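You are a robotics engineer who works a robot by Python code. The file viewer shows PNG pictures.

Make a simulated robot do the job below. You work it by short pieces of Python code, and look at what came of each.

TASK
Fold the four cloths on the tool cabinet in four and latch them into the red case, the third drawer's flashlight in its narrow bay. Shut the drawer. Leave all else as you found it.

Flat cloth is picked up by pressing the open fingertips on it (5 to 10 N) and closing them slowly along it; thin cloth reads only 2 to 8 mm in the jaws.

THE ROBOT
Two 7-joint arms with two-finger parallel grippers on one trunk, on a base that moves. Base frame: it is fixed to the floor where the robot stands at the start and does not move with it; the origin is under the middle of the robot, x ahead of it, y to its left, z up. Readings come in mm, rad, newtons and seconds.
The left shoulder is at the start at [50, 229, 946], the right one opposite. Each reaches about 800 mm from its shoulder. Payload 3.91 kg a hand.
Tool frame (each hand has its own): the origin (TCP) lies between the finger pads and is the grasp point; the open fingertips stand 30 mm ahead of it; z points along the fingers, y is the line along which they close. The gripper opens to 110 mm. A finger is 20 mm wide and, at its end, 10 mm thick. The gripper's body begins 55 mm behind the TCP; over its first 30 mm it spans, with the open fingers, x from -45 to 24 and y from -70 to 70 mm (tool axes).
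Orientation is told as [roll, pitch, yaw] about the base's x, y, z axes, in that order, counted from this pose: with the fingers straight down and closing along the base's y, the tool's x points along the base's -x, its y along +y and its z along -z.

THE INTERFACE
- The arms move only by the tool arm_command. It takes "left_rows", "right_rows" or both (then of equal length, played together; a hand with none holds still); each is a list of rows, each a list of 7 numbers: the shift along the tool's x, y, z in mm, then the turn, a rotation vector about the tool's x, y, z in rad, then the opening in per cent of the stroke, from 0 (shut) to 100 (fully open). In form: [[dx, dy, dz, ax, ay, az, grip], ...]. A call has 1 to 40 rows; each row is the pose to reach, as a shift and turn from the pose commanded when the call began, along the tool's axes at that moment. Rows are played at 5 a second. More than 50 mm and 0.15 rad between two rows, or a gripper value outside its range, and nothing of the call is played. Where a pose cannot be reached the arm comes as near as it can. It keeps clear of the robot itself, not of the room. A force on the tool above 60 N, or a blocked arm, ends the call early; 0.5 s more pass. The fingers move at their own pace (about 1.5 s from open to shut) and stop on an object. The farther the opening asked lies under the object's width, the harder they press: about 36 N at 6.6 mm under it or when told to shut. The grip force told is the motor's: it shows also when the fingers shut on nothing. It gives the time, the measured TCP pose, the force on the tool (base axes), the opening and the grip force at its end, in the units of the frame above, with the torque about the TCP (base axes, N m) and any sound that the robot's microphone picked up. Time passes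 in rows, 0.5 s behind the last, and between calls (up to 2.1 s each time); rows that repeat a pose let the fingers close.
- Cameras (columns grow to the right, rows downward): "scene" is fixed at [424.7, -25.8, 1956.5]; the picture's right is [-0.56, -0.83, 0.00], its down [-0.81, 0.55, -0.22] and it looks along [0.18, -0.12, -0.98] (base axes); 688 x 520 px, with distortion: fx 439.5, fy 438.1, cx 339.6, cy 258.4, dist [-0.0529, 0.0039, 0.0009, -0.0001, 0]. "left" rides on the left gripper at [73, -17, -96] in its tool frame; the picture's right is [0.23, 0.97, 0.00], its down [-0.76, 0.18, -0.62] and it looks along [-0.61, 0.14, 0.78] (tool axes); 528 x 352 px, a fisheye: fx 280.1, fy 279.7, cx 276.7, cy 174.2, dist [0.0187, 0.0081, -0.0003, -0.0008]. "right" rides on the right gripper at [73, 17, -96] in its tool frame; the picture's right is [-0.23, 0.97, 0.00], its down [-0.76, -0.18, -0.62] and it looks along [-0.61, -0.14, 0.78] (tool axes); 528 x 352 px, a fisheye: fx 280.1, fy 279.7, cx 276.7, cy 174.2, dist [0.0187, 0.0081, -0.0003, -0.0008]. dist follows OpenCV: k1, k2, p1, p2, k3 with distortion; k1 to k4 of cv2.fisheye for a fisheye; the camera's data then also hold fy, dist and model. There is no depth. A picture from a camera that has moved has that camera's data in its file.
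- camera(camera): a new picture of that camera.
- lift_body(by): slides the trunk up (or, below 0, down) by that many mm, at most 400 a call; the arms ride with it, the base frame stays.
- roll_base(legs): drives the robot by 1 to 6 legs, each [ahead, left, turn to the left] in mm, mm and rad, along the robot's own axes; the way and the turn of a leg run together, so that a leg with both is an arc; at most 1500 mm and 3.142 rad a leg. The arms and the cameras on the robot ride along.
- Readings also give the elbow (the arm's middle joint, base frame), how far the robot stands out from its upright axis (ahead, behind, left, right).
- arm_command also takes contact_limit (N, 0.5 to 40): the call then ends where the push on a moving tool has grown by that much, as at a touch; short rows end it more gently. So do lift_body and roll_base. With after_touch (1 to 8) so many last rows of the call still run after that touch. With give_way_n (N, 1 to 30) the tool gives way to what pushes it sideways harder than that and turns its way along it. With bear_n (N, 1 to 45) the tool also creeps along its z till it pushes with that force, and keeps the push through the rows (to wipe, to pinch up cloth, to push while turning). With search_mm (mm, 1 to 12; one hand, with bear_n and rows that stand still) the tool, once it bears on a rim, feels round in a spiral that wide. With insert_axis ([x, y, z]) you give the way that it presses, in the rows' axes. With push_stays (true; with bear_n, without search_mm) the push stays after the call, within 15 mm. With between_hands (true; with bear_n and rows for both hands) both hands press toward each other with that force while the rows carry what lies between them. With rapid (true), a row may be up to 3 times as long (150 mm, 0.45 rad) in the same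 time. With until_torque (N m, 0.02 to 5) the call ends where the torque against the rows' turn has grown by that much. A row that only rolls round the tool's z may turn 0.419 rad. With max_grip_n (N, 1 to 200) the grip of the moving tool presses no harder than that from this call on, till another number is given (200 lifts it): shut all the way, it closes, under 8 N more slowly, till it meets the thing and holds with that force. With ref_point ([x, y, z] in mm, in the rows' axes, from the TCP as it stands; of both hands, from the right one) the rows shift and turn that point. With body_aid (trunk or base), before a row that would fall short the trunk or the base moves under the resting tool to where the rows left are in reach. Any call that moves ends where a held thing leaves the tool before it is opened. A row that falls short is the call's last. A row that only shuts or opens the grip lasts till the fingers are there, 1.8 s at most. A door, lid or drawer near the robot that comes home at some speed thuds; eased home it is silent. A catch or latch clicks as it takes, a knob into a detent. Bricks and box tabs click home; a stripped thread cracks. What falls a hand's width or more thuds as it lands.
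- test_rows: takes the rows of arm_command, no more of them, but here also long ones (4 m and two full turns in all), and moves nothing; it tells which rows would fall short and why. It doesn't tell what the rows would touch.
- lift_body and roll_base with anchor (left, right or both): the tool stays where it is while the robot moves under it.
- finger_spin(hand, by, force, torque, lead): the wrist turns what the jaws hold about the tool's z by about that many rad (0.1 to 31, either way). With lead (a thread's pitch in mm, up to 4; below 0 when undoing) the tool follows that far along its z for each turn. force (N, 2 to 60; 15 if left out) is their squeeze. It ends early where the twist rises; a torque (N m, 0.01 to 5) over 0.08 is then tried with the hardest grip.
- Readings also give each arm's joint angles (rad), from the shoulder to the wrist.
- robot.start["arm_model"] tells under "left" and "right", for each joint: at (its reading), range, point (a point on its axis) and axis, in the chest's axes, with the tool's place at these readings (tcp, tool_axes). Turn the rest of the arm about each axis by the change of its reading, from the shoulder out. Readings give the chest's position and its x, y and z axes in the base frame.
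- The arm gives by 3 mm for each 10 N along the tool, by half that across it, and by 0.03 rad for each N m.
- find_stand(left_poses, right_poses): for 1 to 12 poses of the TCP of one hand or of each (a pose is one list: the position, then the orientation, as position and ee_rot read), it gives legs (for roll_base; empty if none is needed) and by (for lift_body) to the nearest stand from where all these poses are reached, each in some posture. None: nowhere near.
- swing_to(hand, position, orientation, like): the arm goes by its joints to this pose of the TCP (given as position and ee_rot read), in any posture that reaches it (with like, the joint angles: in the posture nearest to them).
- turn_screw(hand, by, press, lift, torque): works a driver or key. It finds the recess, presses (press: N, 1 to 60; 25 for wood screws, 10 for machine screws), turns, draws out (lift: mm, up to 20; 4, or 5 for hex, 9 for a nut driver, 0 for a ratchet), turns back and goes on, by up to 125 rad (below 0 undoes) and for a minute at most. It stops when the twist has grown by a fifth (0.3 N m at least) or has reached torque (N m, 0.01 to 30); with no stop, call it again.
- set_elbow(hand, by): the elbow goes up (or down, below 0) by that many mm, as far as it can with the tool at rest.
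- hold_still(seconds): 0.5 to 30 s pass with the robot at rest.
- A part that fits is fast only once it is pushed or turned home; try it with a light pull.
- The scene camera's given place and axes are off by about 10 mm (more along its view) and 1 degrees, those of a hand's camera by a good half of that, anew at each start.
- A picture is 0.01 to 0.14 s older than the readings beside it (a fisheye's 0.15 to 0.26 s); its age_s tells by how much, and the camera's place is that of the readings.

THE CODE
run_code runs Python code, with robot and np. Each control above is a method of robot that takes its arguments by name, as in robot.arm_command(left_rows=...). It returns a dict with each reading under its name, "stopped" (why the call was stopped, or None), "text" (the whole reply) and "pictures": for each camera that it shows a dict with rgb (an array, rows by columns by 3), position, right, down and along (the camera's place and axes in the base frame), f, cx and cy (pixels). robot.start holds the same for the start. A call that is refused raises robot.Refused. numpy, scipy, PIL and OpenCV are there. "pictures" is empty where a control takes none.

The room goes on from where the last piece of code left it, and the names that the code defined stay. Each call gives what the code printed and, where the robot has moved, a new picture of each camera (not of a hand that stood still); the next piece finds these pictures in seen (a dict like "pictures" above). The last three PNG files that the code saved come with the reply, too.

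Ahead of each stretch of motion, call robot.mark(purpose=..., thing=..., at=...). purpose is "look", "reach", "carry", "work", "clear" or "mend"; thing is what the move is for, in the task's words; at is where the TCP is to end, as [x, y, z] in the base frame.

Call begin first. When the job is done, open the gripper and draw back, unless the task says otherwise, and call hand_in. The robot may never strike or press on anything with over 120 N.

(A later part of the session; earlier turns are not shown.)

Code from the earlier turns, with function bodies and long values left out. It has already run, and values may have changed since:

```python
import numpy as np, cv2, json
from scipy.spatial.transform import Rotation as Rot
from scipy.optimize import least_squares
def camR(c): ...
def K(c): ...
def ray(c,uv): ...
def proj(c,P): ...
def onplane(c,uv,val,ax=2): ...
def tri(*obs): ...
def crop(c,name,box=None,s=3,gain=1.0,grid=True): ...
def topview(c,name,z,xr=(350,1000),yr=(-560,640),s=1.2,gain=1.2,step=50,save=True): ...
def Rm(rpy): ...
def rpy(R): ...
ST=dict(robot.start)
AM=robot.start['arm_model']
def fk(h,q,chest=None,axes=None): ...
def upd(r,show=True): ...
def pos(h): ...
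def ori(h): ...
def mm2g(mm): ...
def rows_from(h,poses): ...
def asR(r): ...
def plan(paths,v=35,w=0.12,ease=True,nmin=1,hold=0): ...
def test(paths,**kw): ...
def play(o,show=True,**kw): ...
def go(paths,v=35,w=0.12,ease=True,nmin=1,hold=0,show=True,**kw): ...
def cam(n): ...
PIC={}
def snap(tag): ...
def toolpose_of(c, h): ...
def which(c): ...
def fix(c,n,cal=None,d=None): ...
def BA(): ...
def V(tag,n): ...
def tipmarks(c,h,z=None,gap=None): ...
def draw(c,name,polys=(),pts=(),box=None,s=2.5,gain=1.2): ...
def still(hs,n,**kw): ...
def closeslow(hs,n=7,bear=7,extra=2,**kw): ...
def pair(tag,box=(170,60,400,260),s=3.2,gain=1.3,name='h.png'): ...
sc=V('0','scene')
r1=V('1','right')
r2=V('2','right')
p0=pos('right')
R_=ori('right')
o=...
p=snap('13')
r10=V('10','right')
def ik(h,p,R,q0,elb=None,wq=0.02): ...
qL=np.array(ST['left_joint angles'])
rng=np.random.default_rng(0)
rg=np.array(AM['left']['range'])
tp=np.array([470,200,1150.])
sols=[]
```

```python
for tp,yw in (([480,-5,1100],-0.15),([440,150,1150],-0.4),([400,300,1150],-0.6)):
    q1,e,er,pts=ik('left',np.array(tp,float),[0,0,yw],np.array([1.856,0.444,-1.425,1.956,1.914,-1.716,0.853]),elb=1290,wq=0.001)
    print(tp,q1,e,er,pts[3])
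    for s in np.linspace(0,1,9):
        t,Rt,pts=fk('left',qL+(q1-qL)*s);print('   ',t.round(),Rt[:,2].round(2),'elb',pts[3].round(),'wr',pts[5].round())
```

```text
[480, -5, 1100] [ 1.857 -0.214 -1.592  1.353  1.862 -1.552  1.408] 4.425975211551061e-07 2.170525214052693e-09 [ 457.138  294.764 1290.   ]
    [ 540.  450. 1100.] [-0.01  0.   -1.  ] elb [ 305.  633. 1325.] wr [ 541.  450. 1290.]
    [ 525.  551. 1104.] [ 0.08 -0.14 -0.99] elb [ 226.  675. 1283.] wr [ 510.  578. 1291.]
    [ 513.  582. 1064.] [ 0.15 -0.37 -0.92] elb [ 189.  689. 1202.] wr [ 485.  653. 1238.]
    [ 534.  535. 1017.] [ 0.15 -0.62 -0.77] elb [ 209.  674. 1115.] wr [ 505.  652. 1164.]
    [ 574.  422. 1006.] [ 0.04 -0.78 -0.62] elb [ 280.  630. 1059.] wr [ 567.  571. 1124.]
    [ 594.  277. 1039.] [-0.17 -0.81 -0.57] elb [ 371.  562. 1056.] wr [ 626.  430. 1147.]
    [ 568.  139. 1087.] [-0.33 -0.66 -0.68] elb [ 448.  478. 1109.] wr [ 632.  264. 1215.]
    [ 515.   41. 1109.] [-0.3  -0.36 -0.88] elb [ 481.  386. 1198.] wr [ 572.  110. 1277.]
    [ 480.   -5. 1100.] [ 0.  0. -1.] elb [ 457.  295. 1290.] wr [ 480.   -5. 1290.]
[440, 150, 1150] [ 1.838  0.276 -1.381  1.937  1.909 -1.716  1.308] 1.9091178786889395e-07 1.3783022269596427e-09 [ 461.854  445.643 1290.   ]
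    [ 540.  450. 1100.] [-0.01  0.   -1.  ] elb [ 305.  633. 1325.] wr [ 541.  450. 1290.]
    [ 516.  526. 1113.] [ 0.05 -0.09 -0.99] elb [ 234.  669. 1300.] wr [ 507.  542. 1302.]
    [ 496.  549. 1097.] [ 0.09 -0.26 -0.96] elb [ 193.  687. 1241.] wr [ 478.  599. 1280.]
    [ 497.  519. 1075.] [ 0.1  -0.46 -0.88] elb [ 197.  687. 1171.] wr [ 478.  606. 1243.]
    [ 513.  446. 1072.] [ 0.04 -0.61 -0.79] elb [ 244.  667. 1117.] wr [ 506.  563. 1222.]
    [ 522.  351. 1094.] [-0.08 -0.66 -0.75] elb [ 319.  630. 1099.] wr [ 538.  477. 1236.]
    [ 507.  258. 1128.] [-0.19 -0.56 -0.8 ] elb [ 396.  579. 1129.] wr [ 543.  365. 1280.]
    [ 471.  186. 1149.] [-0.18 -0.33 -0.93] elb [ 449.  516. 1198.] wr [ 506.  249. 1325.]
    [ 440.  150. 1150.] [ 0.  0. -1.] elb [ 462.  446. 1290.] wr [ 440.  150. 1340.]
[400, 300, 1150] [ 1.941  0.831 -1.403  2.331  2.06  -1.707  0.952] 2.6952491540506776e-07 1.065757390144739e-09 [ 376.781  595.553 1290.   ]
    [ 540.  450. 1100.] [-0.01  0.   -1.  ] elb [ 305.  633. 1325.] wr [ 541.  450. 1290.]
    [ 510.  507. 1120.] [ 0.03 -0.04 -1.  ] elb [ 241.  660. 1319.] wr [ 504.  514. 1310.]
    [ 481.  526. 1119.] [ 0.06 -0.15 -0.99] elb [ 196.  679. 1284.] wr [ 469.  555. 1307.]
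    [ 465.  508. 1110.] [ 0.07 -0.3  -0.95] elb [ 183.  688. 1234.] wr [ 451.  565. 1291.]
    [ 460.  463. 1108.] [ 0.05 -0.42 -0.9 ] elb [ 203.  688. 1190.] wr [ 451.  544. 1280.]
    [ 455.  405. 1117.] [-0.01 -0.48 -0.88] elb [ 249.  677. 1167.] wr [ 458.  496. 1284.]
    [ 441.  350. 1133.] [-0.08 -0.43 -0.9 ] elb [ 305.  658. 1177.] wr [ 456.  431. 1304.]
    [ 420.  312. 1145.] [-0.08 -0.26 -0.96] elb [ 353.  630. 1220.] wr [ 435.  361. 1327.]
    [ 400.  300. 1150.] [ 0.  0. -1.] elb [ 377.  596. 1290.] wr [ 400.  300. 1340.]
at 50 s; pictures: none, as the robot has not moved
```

```python
tp=[435,190,1165];q1,e,er,pts=ik('left',np.array(tp,float),[0,0,-0.5],np.array([1.856,0.444,-1.425,1.956,1.914,-1.716,0.853]),elb=1290,wq=0.001)
robot.mark(purpose='reach',thing='a corner of the orange cloth',at=[482,-14,992])
upd(robot.swing_to(hand='left',position=tp,orientation=[0,0,-0.5],like=[float(x) for x in q1]))
print(ST['left_joint angles'])
p=snap('14')
path={'left':[([470,40,1100],[0,0,-0.25],mm2g(45)),([482,-14,1035],[0,0,-0.15],mm2g(36))]}
test(path)
crop(p['left'],'l.png',s=2.5,gain=1.3)
```

```text
t 55.9 stop=None
 l p[434.6, 190.2, 1164.8] r[-0.002, 0.002, -0.501] F[-0.1, 0.1, 0.2] gap 60.5 gf 0.0 elb [453.1, 481.9, 1283.8]
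 r p[568.6, -249.1, 1141.0] r[0.0, 0.0, -0.271] F[-0.3, 0.3, -0.1] gap 38.1 gf 0.0 elb [300.0, -358.1, 1252.1]
[1.82, 0.396, -1.304, 2.023, 1.946, -1.785, 1.196]
9 rows: every row is in reach
at 56 s; pictures: scene, left, l.png
```

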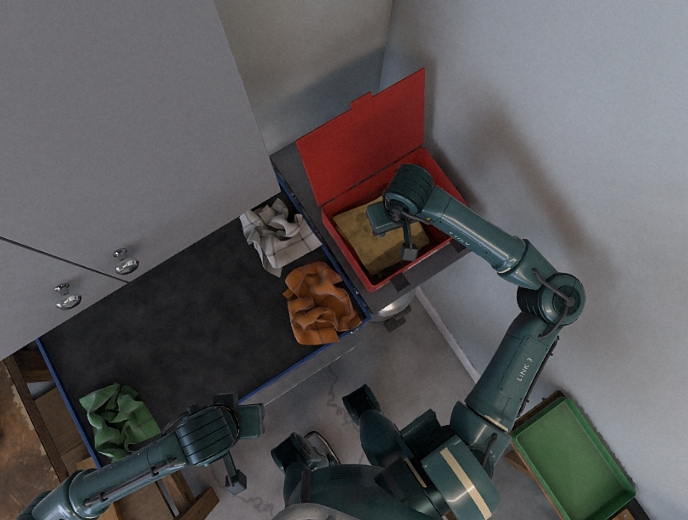

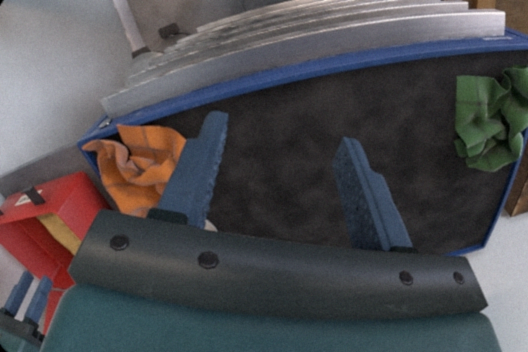

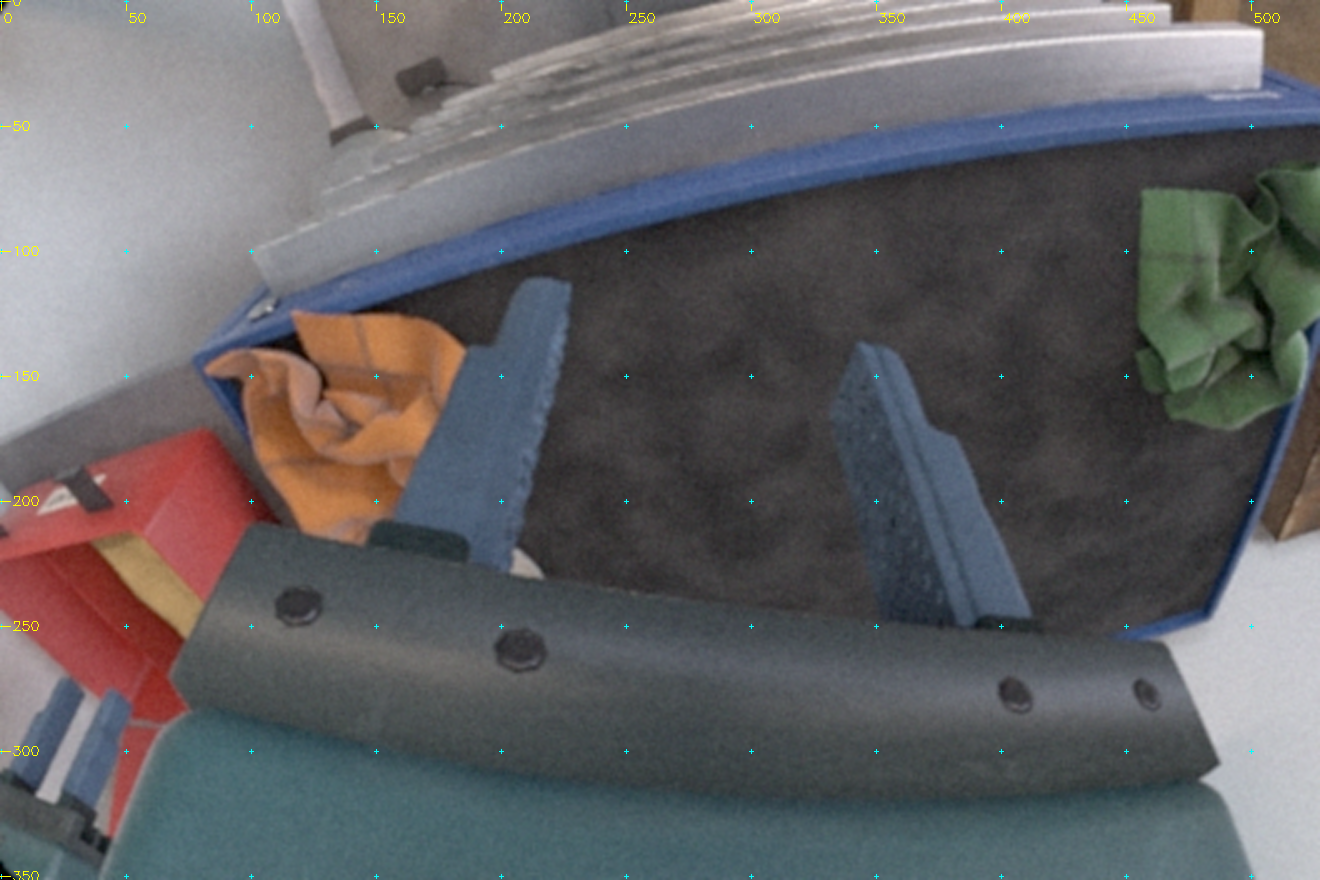

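```python
go(path)
p=snap('15')
c=V('15','left')
rim=[[451.6,-120.4,968],[455,0,968],[465,0,968],[461.6,-120,968]]
draw(c,'l.png',tipmarks(None,'left',963),[[448.9,-33.1,967.8],[465,-1,963],[499,-9,964]],box=(100,0,420,260),s=4)
```

```text
t 58.4 stop=None
 l p[482.8, -14.2, 1035.4] r[0.001, -0.007, -0.147] F[-0.2, 0.1, 0.2] gap 35.7 gf 0.0 elb [465.0, 286.0, 1237.0]
 r p[568.8, -249.2, 1141.2] r[0.0, 0.0, -0.271] F[-0.3, 0.2, 0.2] gap 38.1 gf 0.1 elb [300.0, -358.1, 1252.1]
  >> left joints allow a turn about the tool's z of: [4.363, -1.571]
at 58 s; pictures: scene, left, l.png
```

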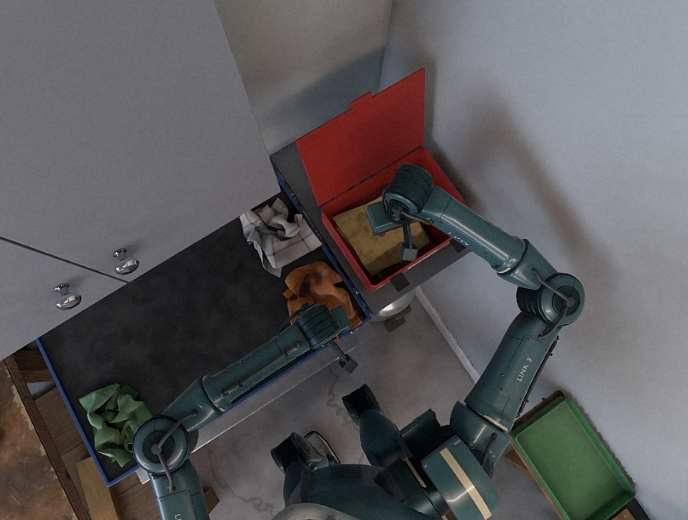

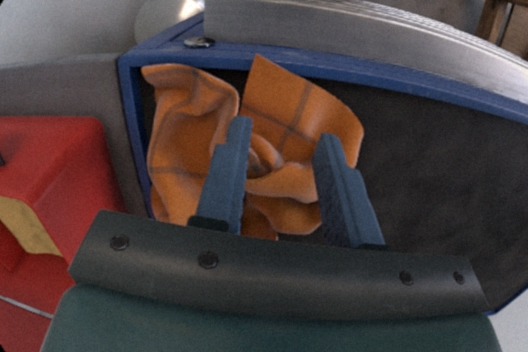

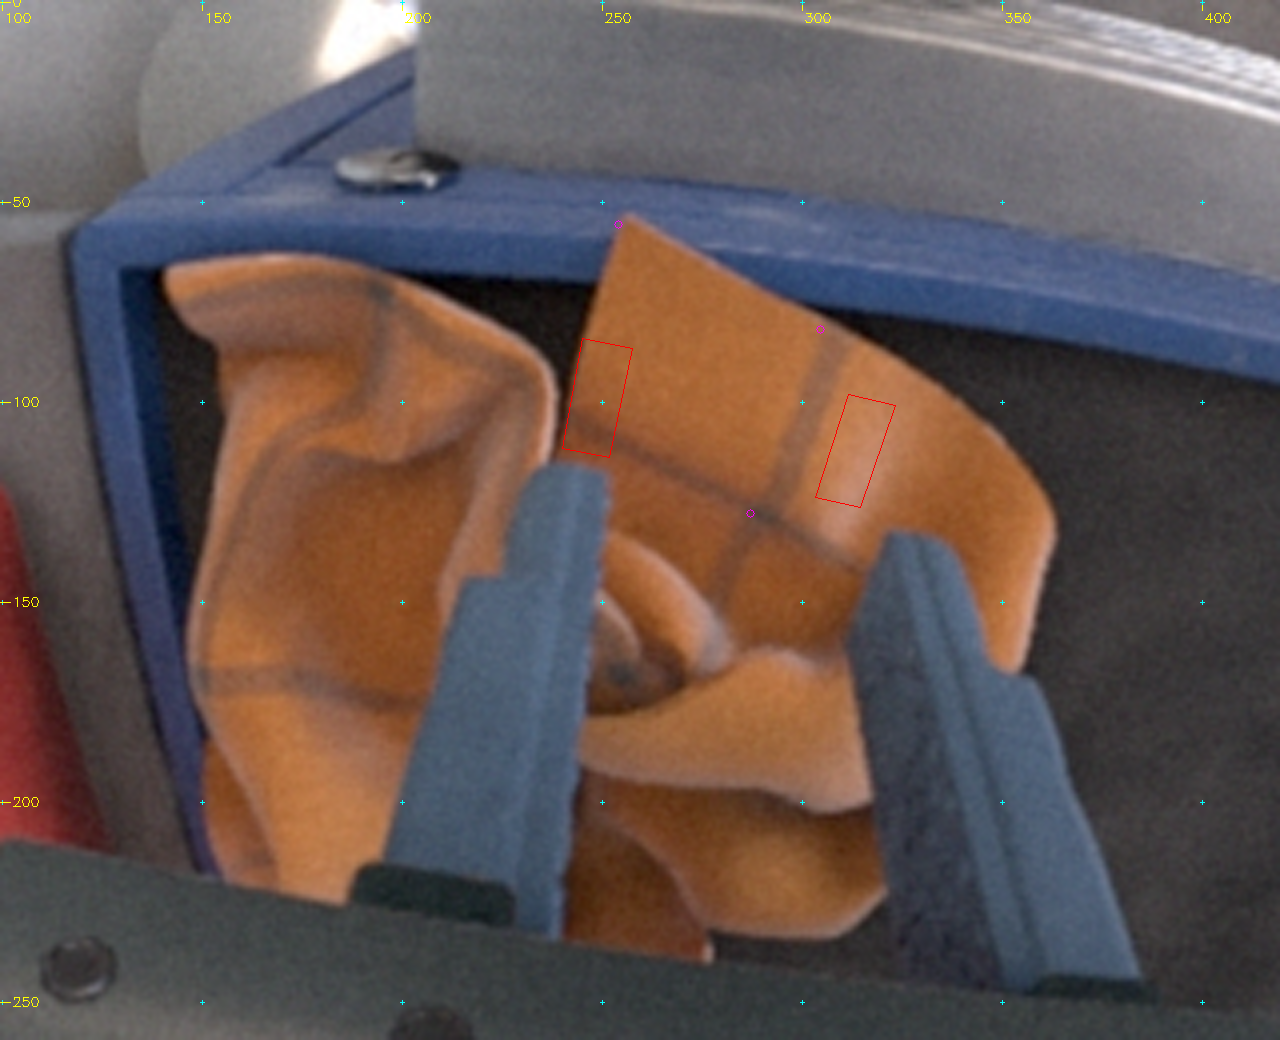

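```python
go({'left':[([480,-13,995],[0,0,-0.13],None)]},v=14,nmin=3)
robot.mark(purpose='work',thing='pinch a corner of the orange cloth',at=[480,-13,992])
still(['left'],3,bear_n=7)
r=closeslow(['left'],n=4,bear=7,extra=1)
p=snap('16')
crop(p['left'],'l.png',box=(100,0,420,260),s=4,gain=1.2)
```

```text
t 59.7 stop=None
 l p[480.1, -12.8, 994.6] r[0.0, 0.007, -0.129] F[0.0, 0.2, 0.3] gap 35.7 gf 0.0 elb [466.0, 286.2, 1212.9]
 r p[568.6, -249.2, 1140.9] r[0.0, 0.0, -0.271] F[-0.3, 0.2, 0.1] gap 38.1 gf 0.1 elb [300.0, -358.1, 1252.1]
  >> left joints allow a turn about the tool's z of: [4.363, -1.571]
t 60.5 stop=None
 l p[479.8, -12.8, 991.4] r[-0.003, 0.003, -0.129] F[0.3, 0.8, 6.6] gap 35.7 gf 0.1 elb [467.1, 286.1, 1211.1]
 r p[568.3, -248.8, 1141.4] r[0.0, 0.0, -0.271] F[-0.4, 0.3, 0.1] gap 38.1 gf 0.1 elb [300.0, -358.1, 1252.1]
  >> left joints allow a turn about the tool's z of: [4.363, -1.571]
t 62.9 stop=None
 l p[480.3, -13.2, 991.5] r[-0.007, 0.002, -0.131] F[0.4, 0.1, 6.9] gap 2.4 gf 35.9 elb [467.1, 287.1, 1211.0]
 r p[568.3, -249.2, 1141.7] r[0.0, 0.0, -0.271] F[-0.3, 0.3, 0.0] gap 38.1 gf 0.2 elb [300.0, -358.1, 1252.1]
  >> left joints allow a turn about the tool's z of: [4.363, -1.571]
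at 63 s; pictures: scene, left, l.png
```

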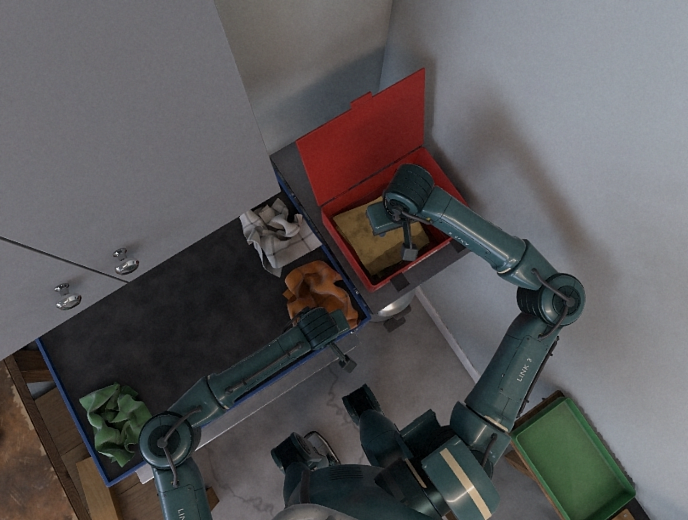

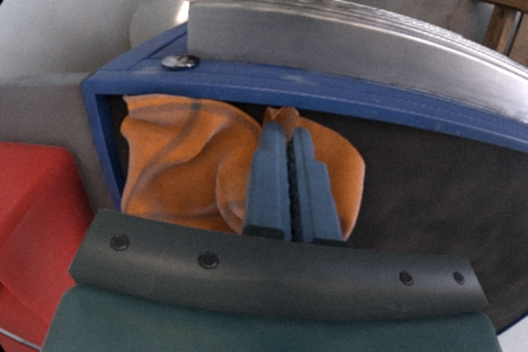

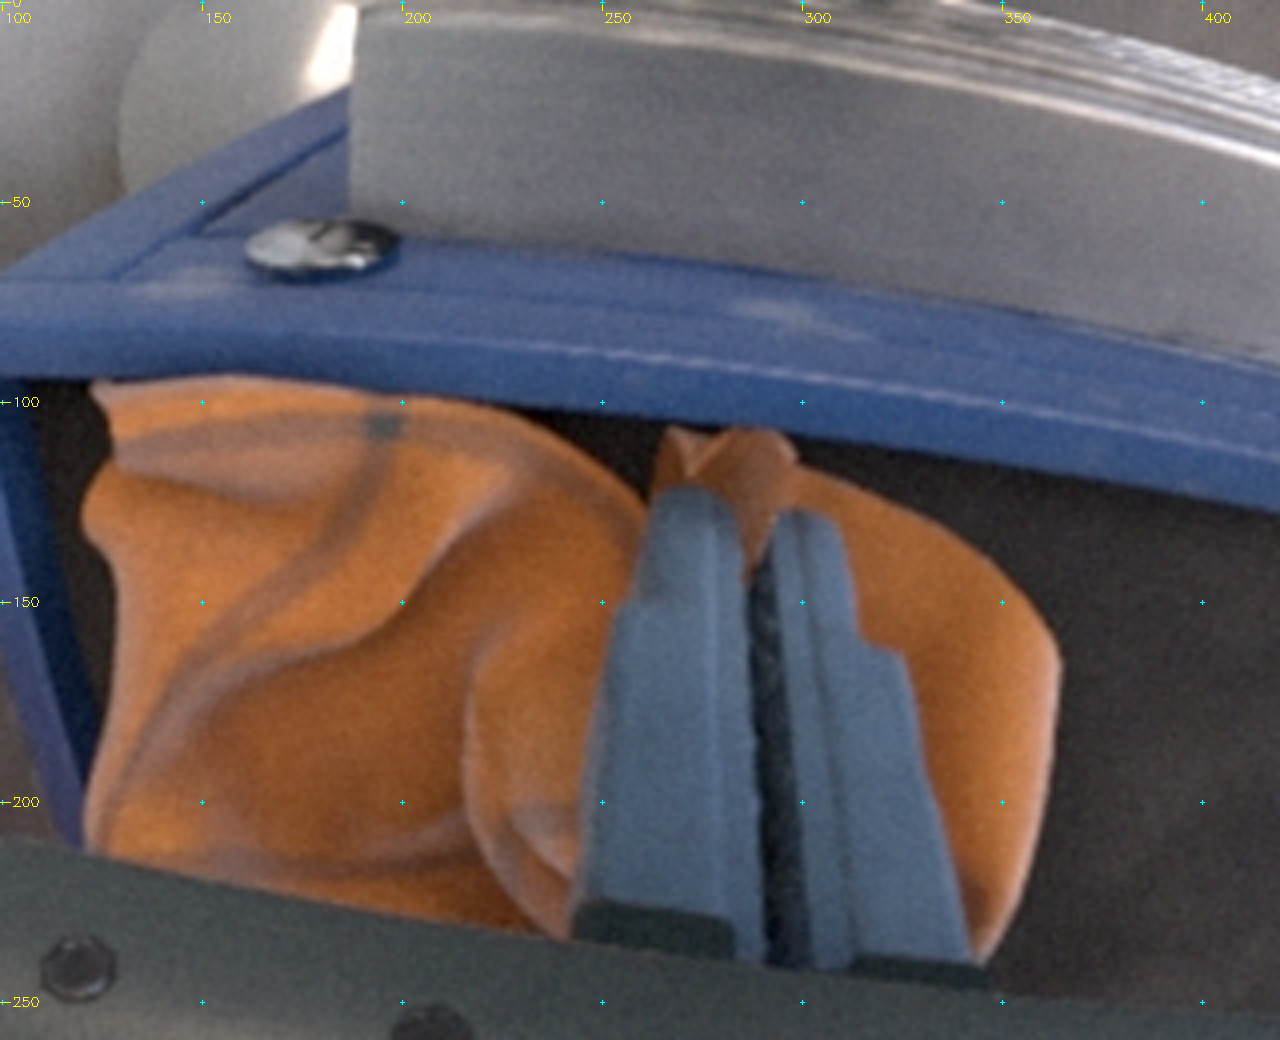

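```python
robot.mark(purpose='work',thing='draw the orange cloth open by its corner',at=[505,245,1025])
path={'left':[([480,0,1015],[0,0,-0.3],0),([487,90,1028],[0,0,-1.1],0),([505,245,1025],[0,0,-1.55],0)]}
test(path,v=24)
go(path,v=24)
p=snap('17')
topview(V('17','scene'),'t.png',965,xr=(400,860),yr=(-160,580),s=2);
```

```text
17 rows: every row is in reach
t 66.8 stop=None
 l p[504.9, 245.5, 1023.6] r[-0.003, 0.009, -1.553] F[-0.2, -0.1, 0.1] gap 2.4 gf 36.0 elb [437.9, 537.1, 1221.0]
 r p[568.6, -249.4, 1141.4] r[0.0, 0.0, -0.271] F[-0.4, 0.2, 0.2] gap 38.1 gf 0.0 elb [300.0, -358.0, 1251.0]
  >> left joints allow a turn about the tool's z of: [2.793, -3.142]
at 67 s; pictures: scene, left, t.png
```

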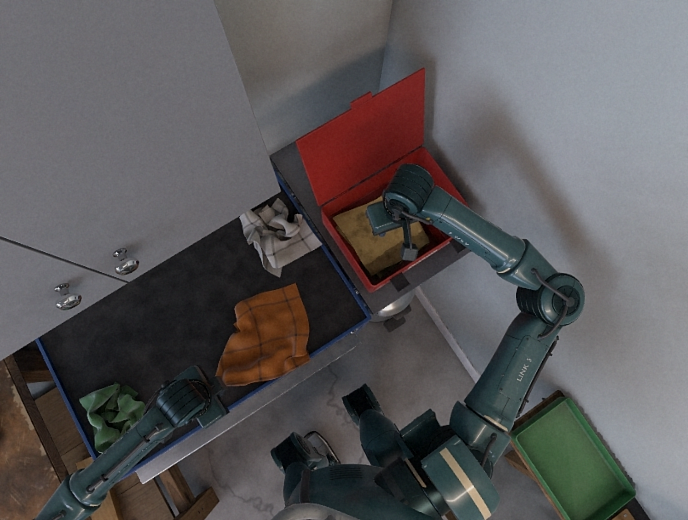

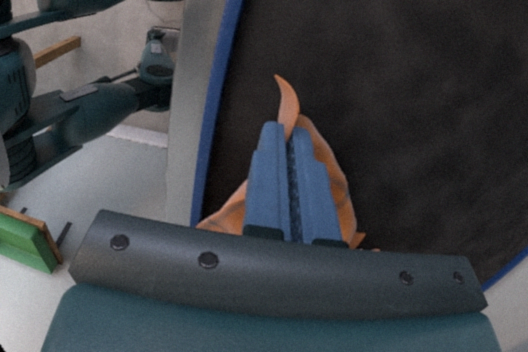

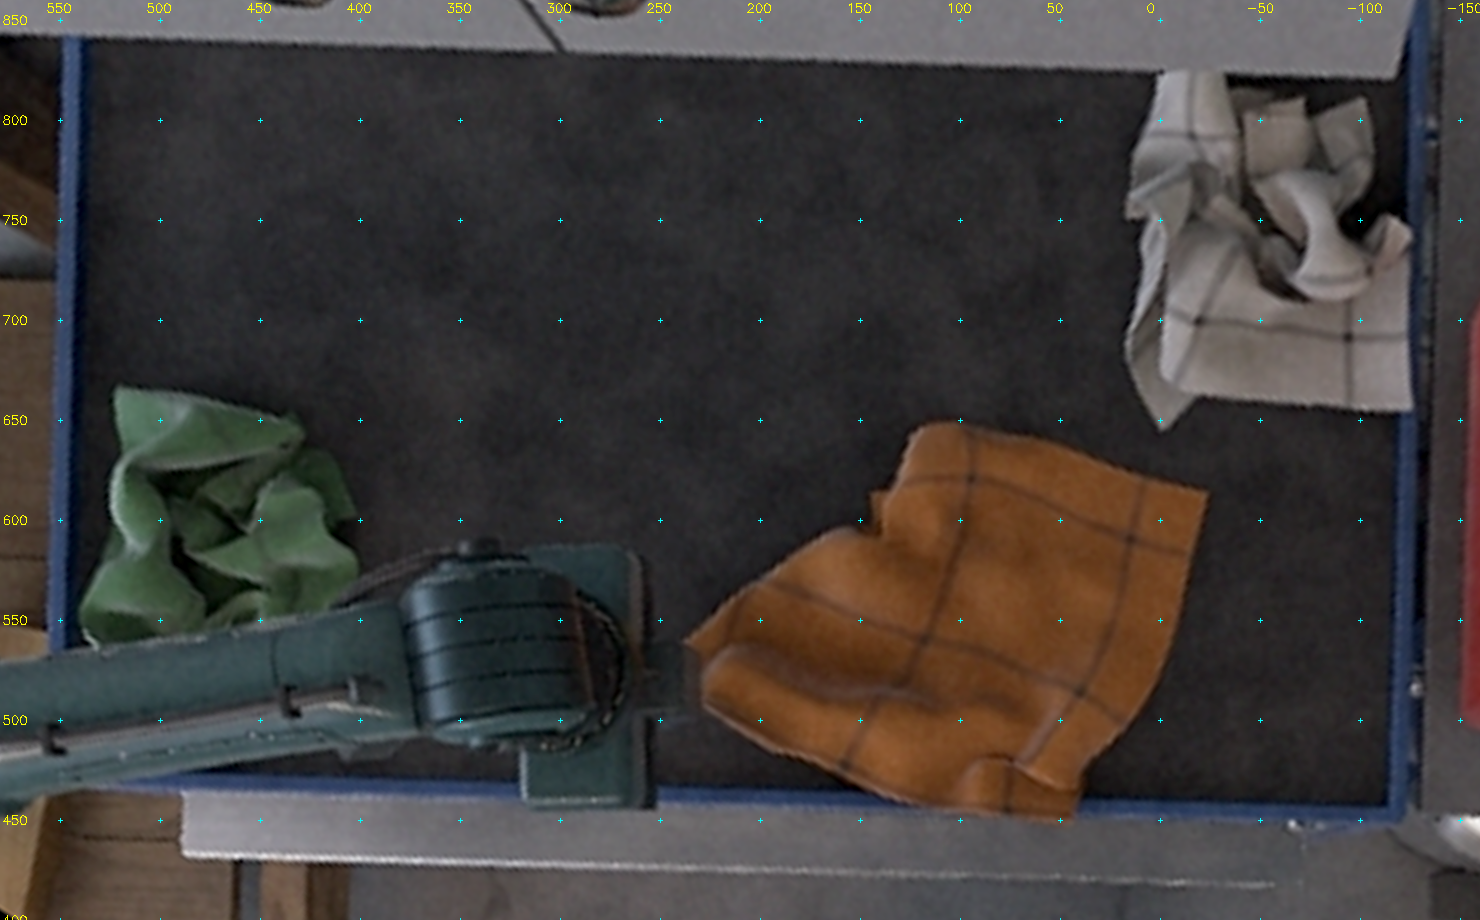

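```python
robot.mark(purpose='reach',thing='the second corner of the orange cloth',at=[510,105,992])
path={'left':[([535,265,1025],None,0),([580,295,1025],[0,0,-1.5],0)],
      'right':[([530,-90,1130],[0,0,-0.8],mm2g(36)),([510,60,1085],[0,0,-1.5],mm2g(36))]}
test(path)
go(path)
p=snap('18')
topview(V('18','scene'),'t.png',965,xr=(400,860),yr=(-160,580),s=2);
crop(p['right'],'r.png',s=2.5,gain=1.3)
```

```text
13 rows: every row is in reach
t 69.8 stop=None
 l p[580.1, 295.4, 1025.5] r[0.002, -0.004, -1.494] F[-0.2, 0.0, -0.1] gap 2.4 gf 36.5 elb [426.1, 554.1, 1223.0]
 r p[510.8, 60.3, 1085.3] r[0.0, -0.004, -1.504] F[-0.2, 0.2, 0.2] gap 35.3 gf 0.1 elb [430.0, -227.9, 1292.8]
  >> left joints allow a turn about the tool's z of: [2.618, -3.316] | right joints allow a turn about the tool's z of: [3.665, -2.793]
at 70 s; pictures: scene, right, left, t.png, r.png
```

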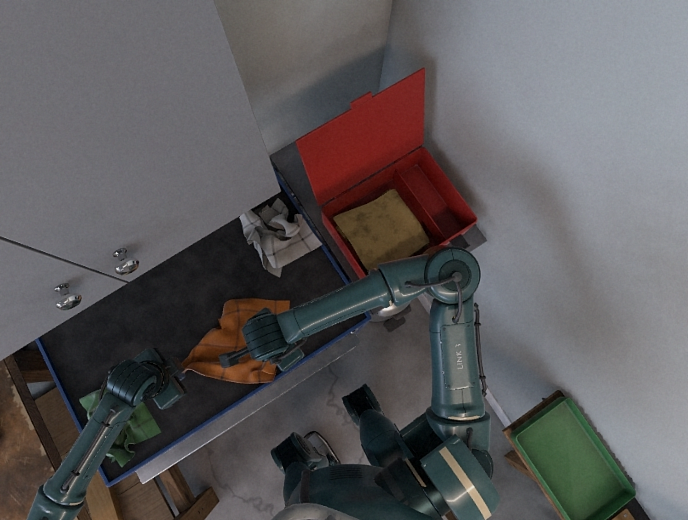

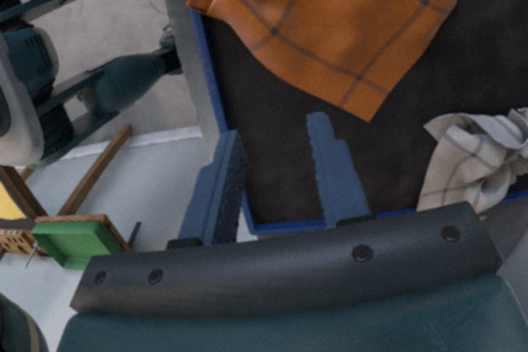

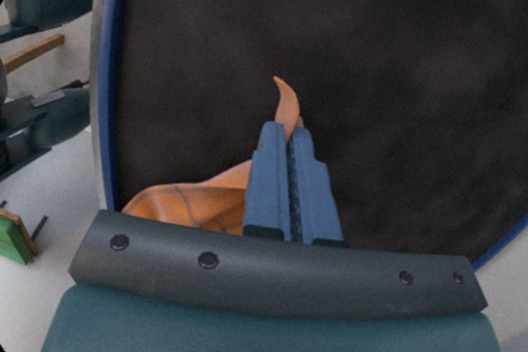

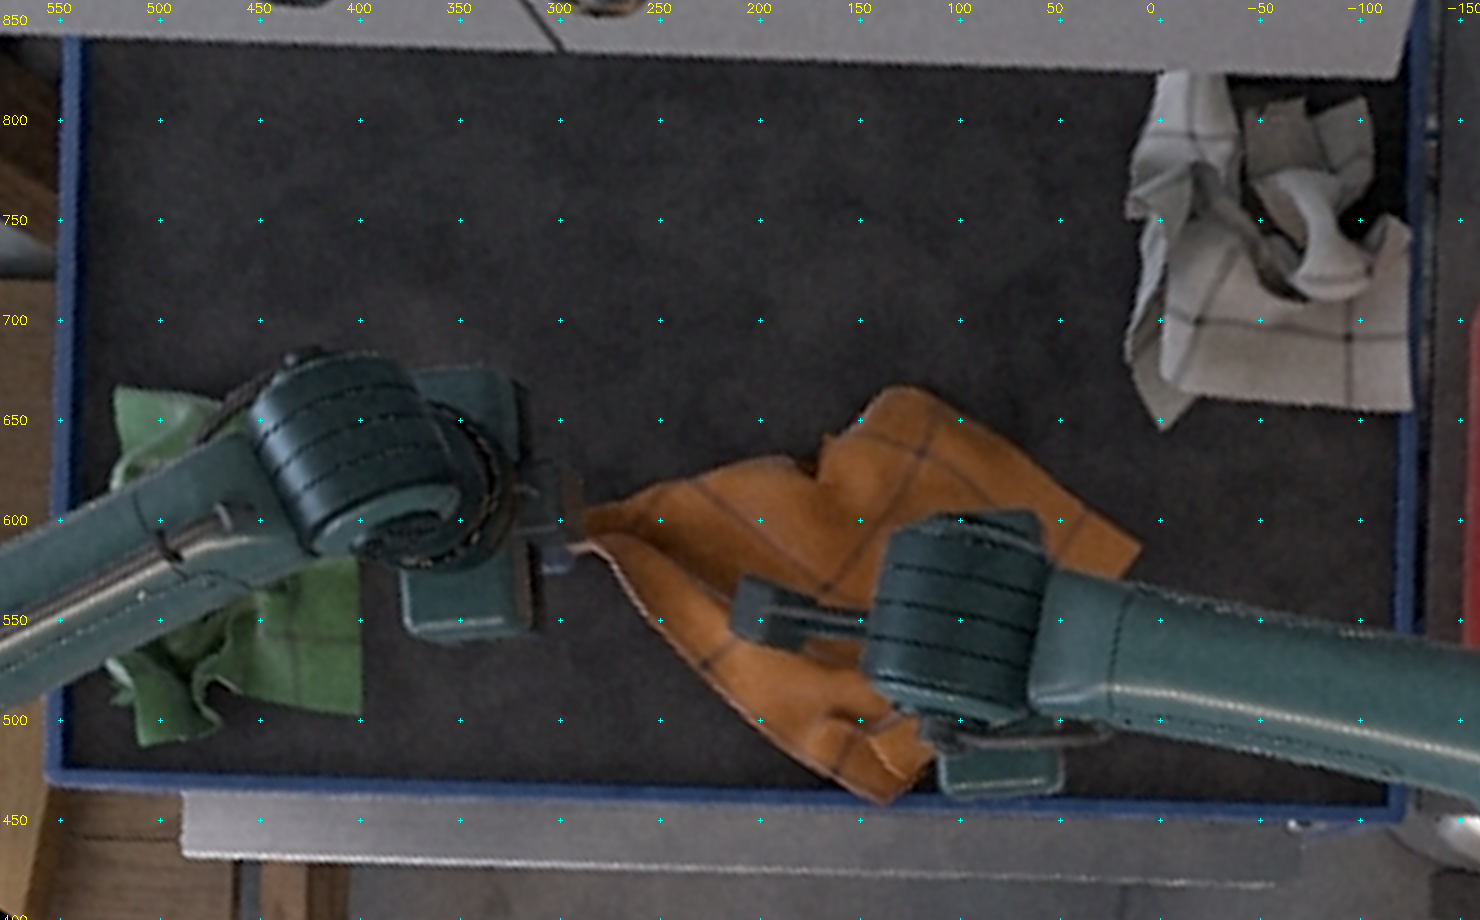

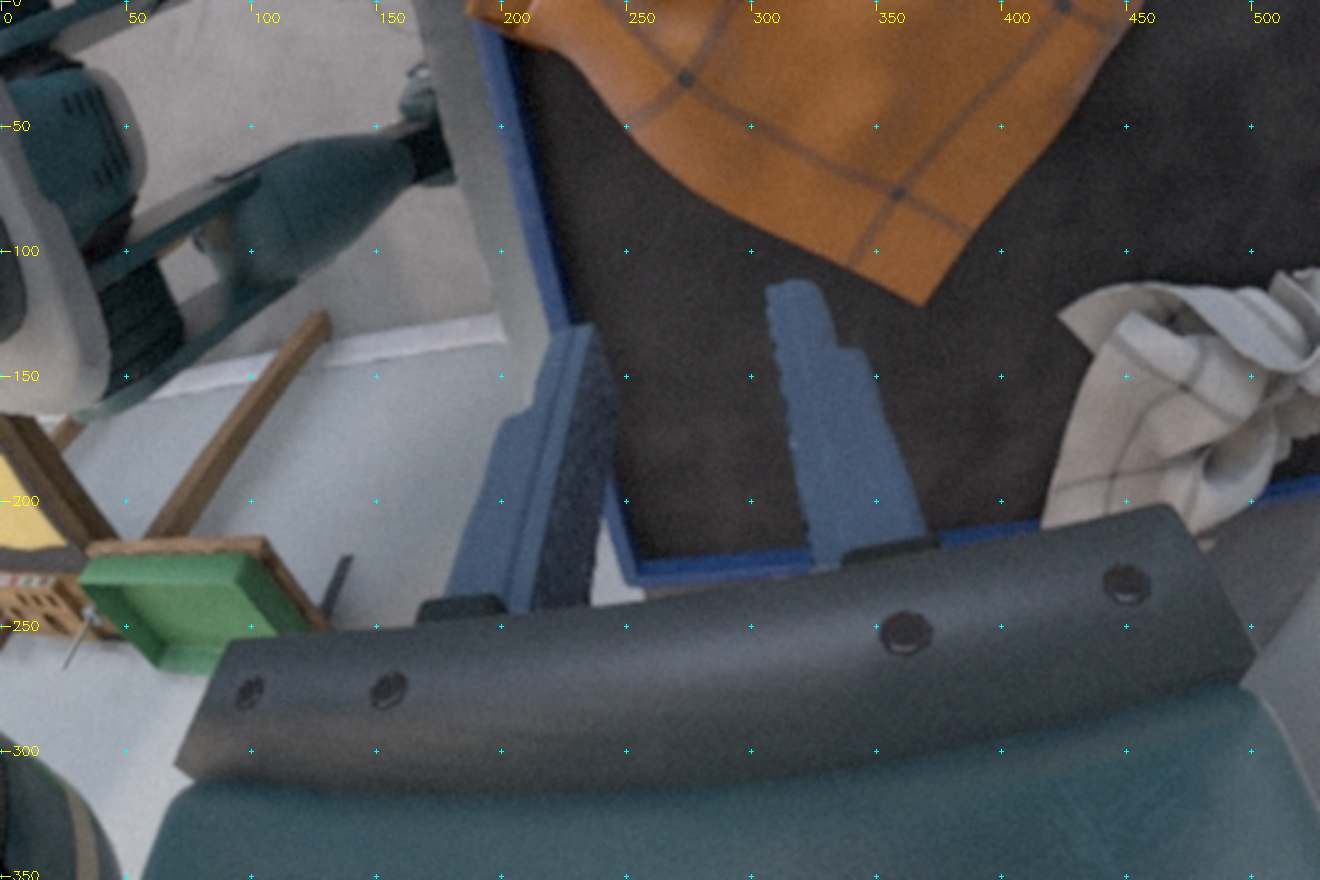

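```python
path={'left':[([622,322,1025],[0,0,-1.7],0)],
      'right':[([500,165,1055],[0,0,-2.25],mm2g(36))]}
test(path,v=22)
go(path,v=22)
p=snap('19')
topview(V('19','scene'),'t.png',965,xr=(400,860),yr=(-160,580),s=2);
draw(V('19','right'),'r.png',tipmarks(None,'right',963),box=(120,0,440,260),s=4)
```

```text
8 rows: every row is in reach
t 71.8 stop=None
 l p[622.1, 321.6, 1024.1] r[-0.004, 0.0, -1.698] F[-0.3, -0.1, 0.0] gap 2.4 gf 36.0 elb [429.1, 551.1, 1219.2]
 r p[499.6, 165.4, 1055.7] r[-0.002, 0.002, -2.246] F[-0.4, 0.0, 0.1] gap 35.3 gf 0.1 elb [464.0, -129.2, 1300.1]
  >> left joints allow a turn about the tool's z of: [2.094, -3.665] | right joints allow a turn about the tool's z of: [3.142, -3.665]
at 72 s; pictures: scene, right, left, t.png, r.png
```

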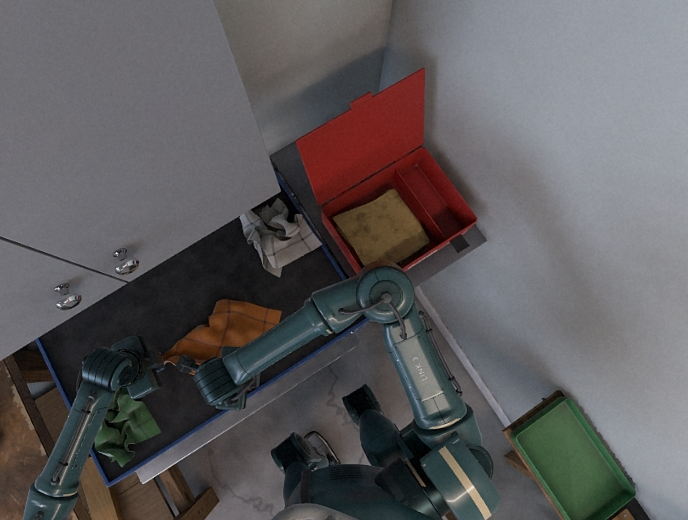

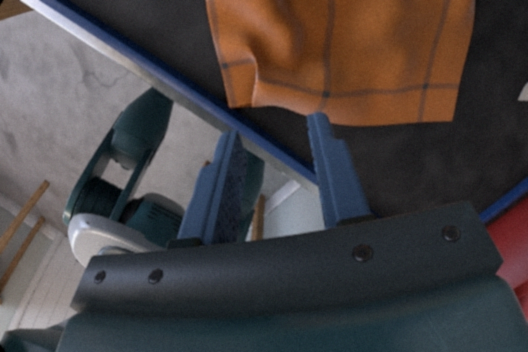

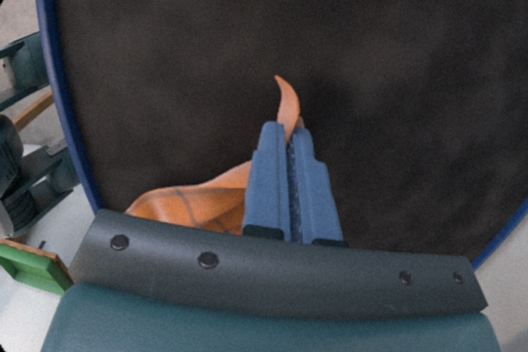

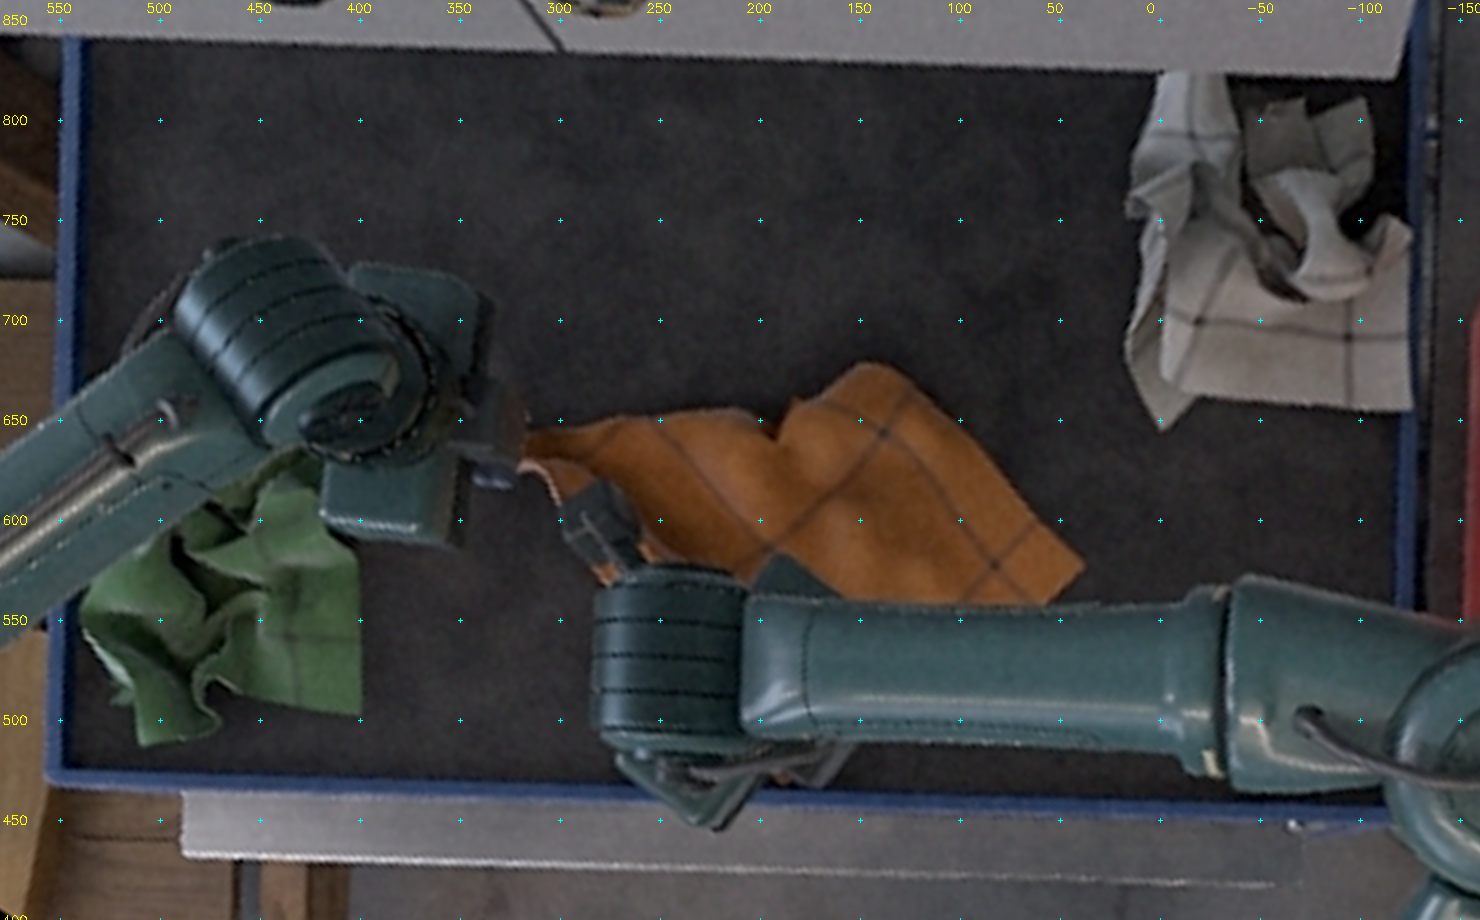

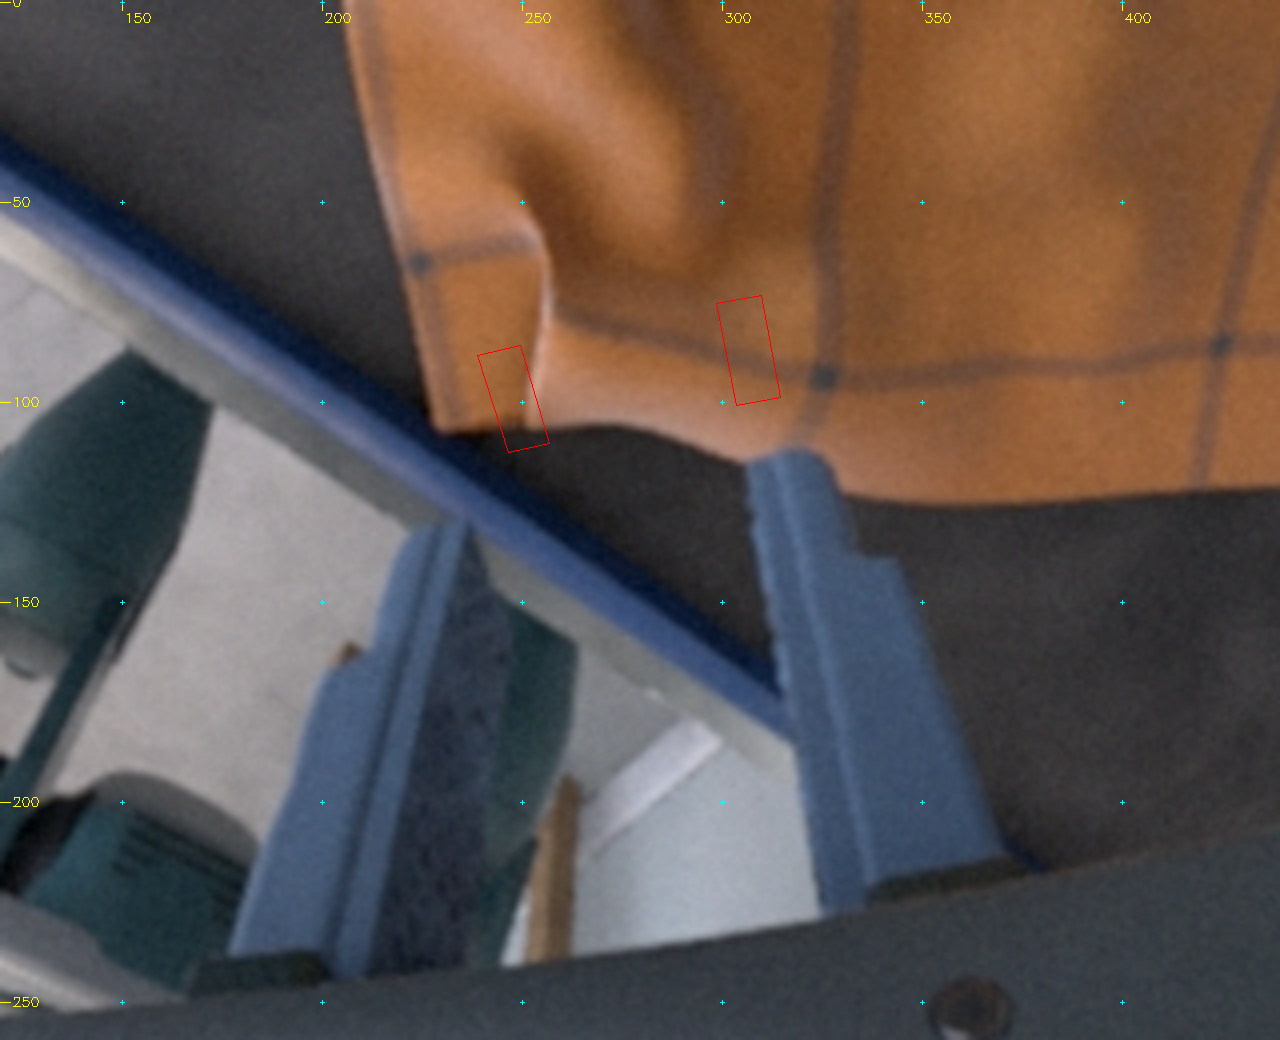

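```python
c=V('19','right')
for uv in [(229,108),(222,66),(206,5),(255,70),(325,93),(425,86),(453,121),(330,124)]: print(uv,onplane(c,uv,965))
print('rim inner base',[onplane(c,uv,960) for uv in [(150,52),(200,86),(250,122)]])
print('rim top',[onplane(c,uv,968) for uv in [(150,62),(200,97),(250,133)]])
cl=V('19','left');print(onplane(cl,(275,76),998),onplane(cl,(275,76),1005))
topview(c,'t.png',964,xr=(440,640),yr=(40,300),s=4,step=20);
```

```text
(229, 108) [469.331 186.474 965.   ]
(222, 66) [493.273 208.476 965.   ]
(206, 5) [522.203 241.042 965.   ]
(255, 70) [504.527 188.463 965.   ]
(325, 93) [522.12  139.531 965.   ]
(425, 86) [578.713  86.18  965.   ]
(453, 121) [579.392  40.972 965.   ]
(330, 124) [506.117 119.17  965.   ]
rim inner base [array([470.322, 259.138, 960.   ]), array([468.977, 213.408, 960.   ]), array([466.901, 166.14 , 960.   ])]
rim top [array([467.473, 253.668, 968.   ]), array([465.41 , 208.887, 968.   ]), array([463.049, 162.506, 968.   ])]
[614.312 357.236 998.   ] [ 614.134  359.608 1005.   ]
at 72 s; pictures: t.png
```

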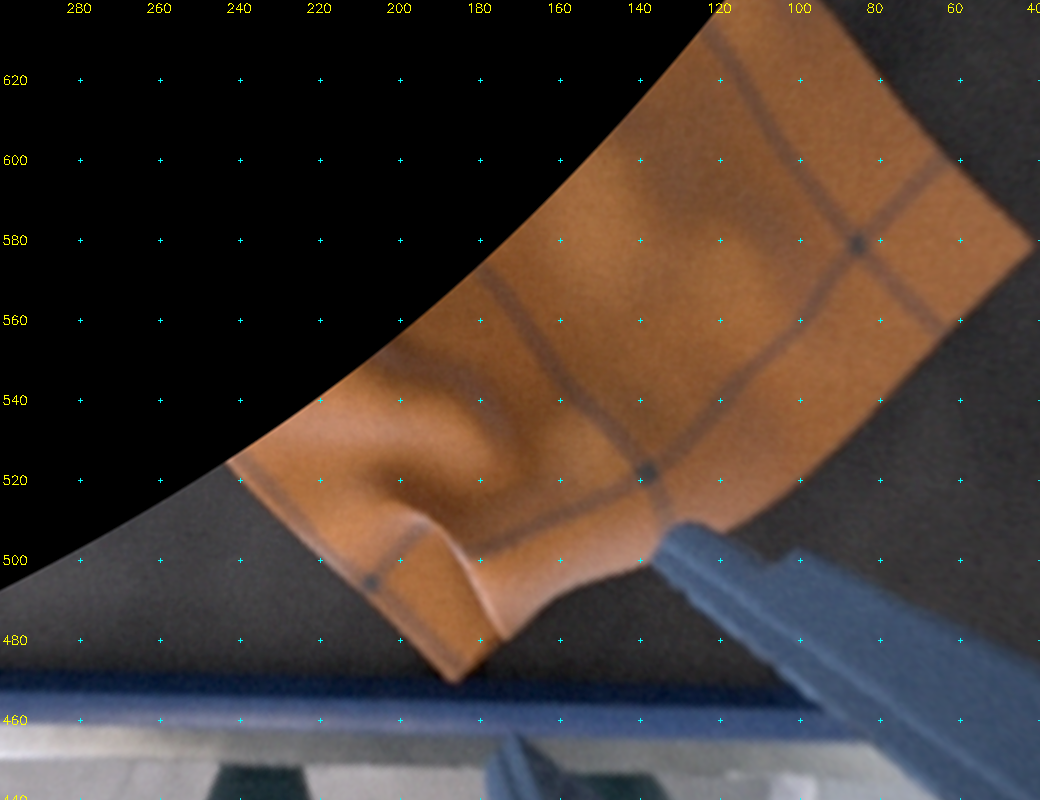

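```python
path={'left':[([650,335,1022],[0,0,-1.8],0)],
      'right':[([500,220,1028],[0,0,-2.3],mm2g(32))]}
test(path,v=16)
go(path,v=16)
p=snap('20')
c=V('20','right')
draw(c,'r.png',tipmarks(None,'right',963),box=(120,0,440,260),s=4)
topview(c,'t.png',966,xr=(440,640),yr=(80,320),s=4,step=20);
```

```text
6 rows: every row is in reach
t 73.4 stop=None
 l p[650.1, 333.9, 1023.0] r[0.002, 0.0, -1.806] F[-0.3, -0.1, 0.0] gap 2.4 gf 35.8 elb [434.1, 543.0, 1216.0]
 r p[499.9, 219.6, 1028.3] r[-0.002, -0.002, -2.297] F[-0.2, 0.0, 0.2] gap 32.2 gf 0.1 elb [473.0, -73.1, 1282.7]
  >> left joints allow a turn about the tool's z of: [1.92, -4.014] | right joints allow a turn about the tool's z of: [2.793, -3.665]
at 73 s; pictures: scene, right, left, r.png, t.png
```

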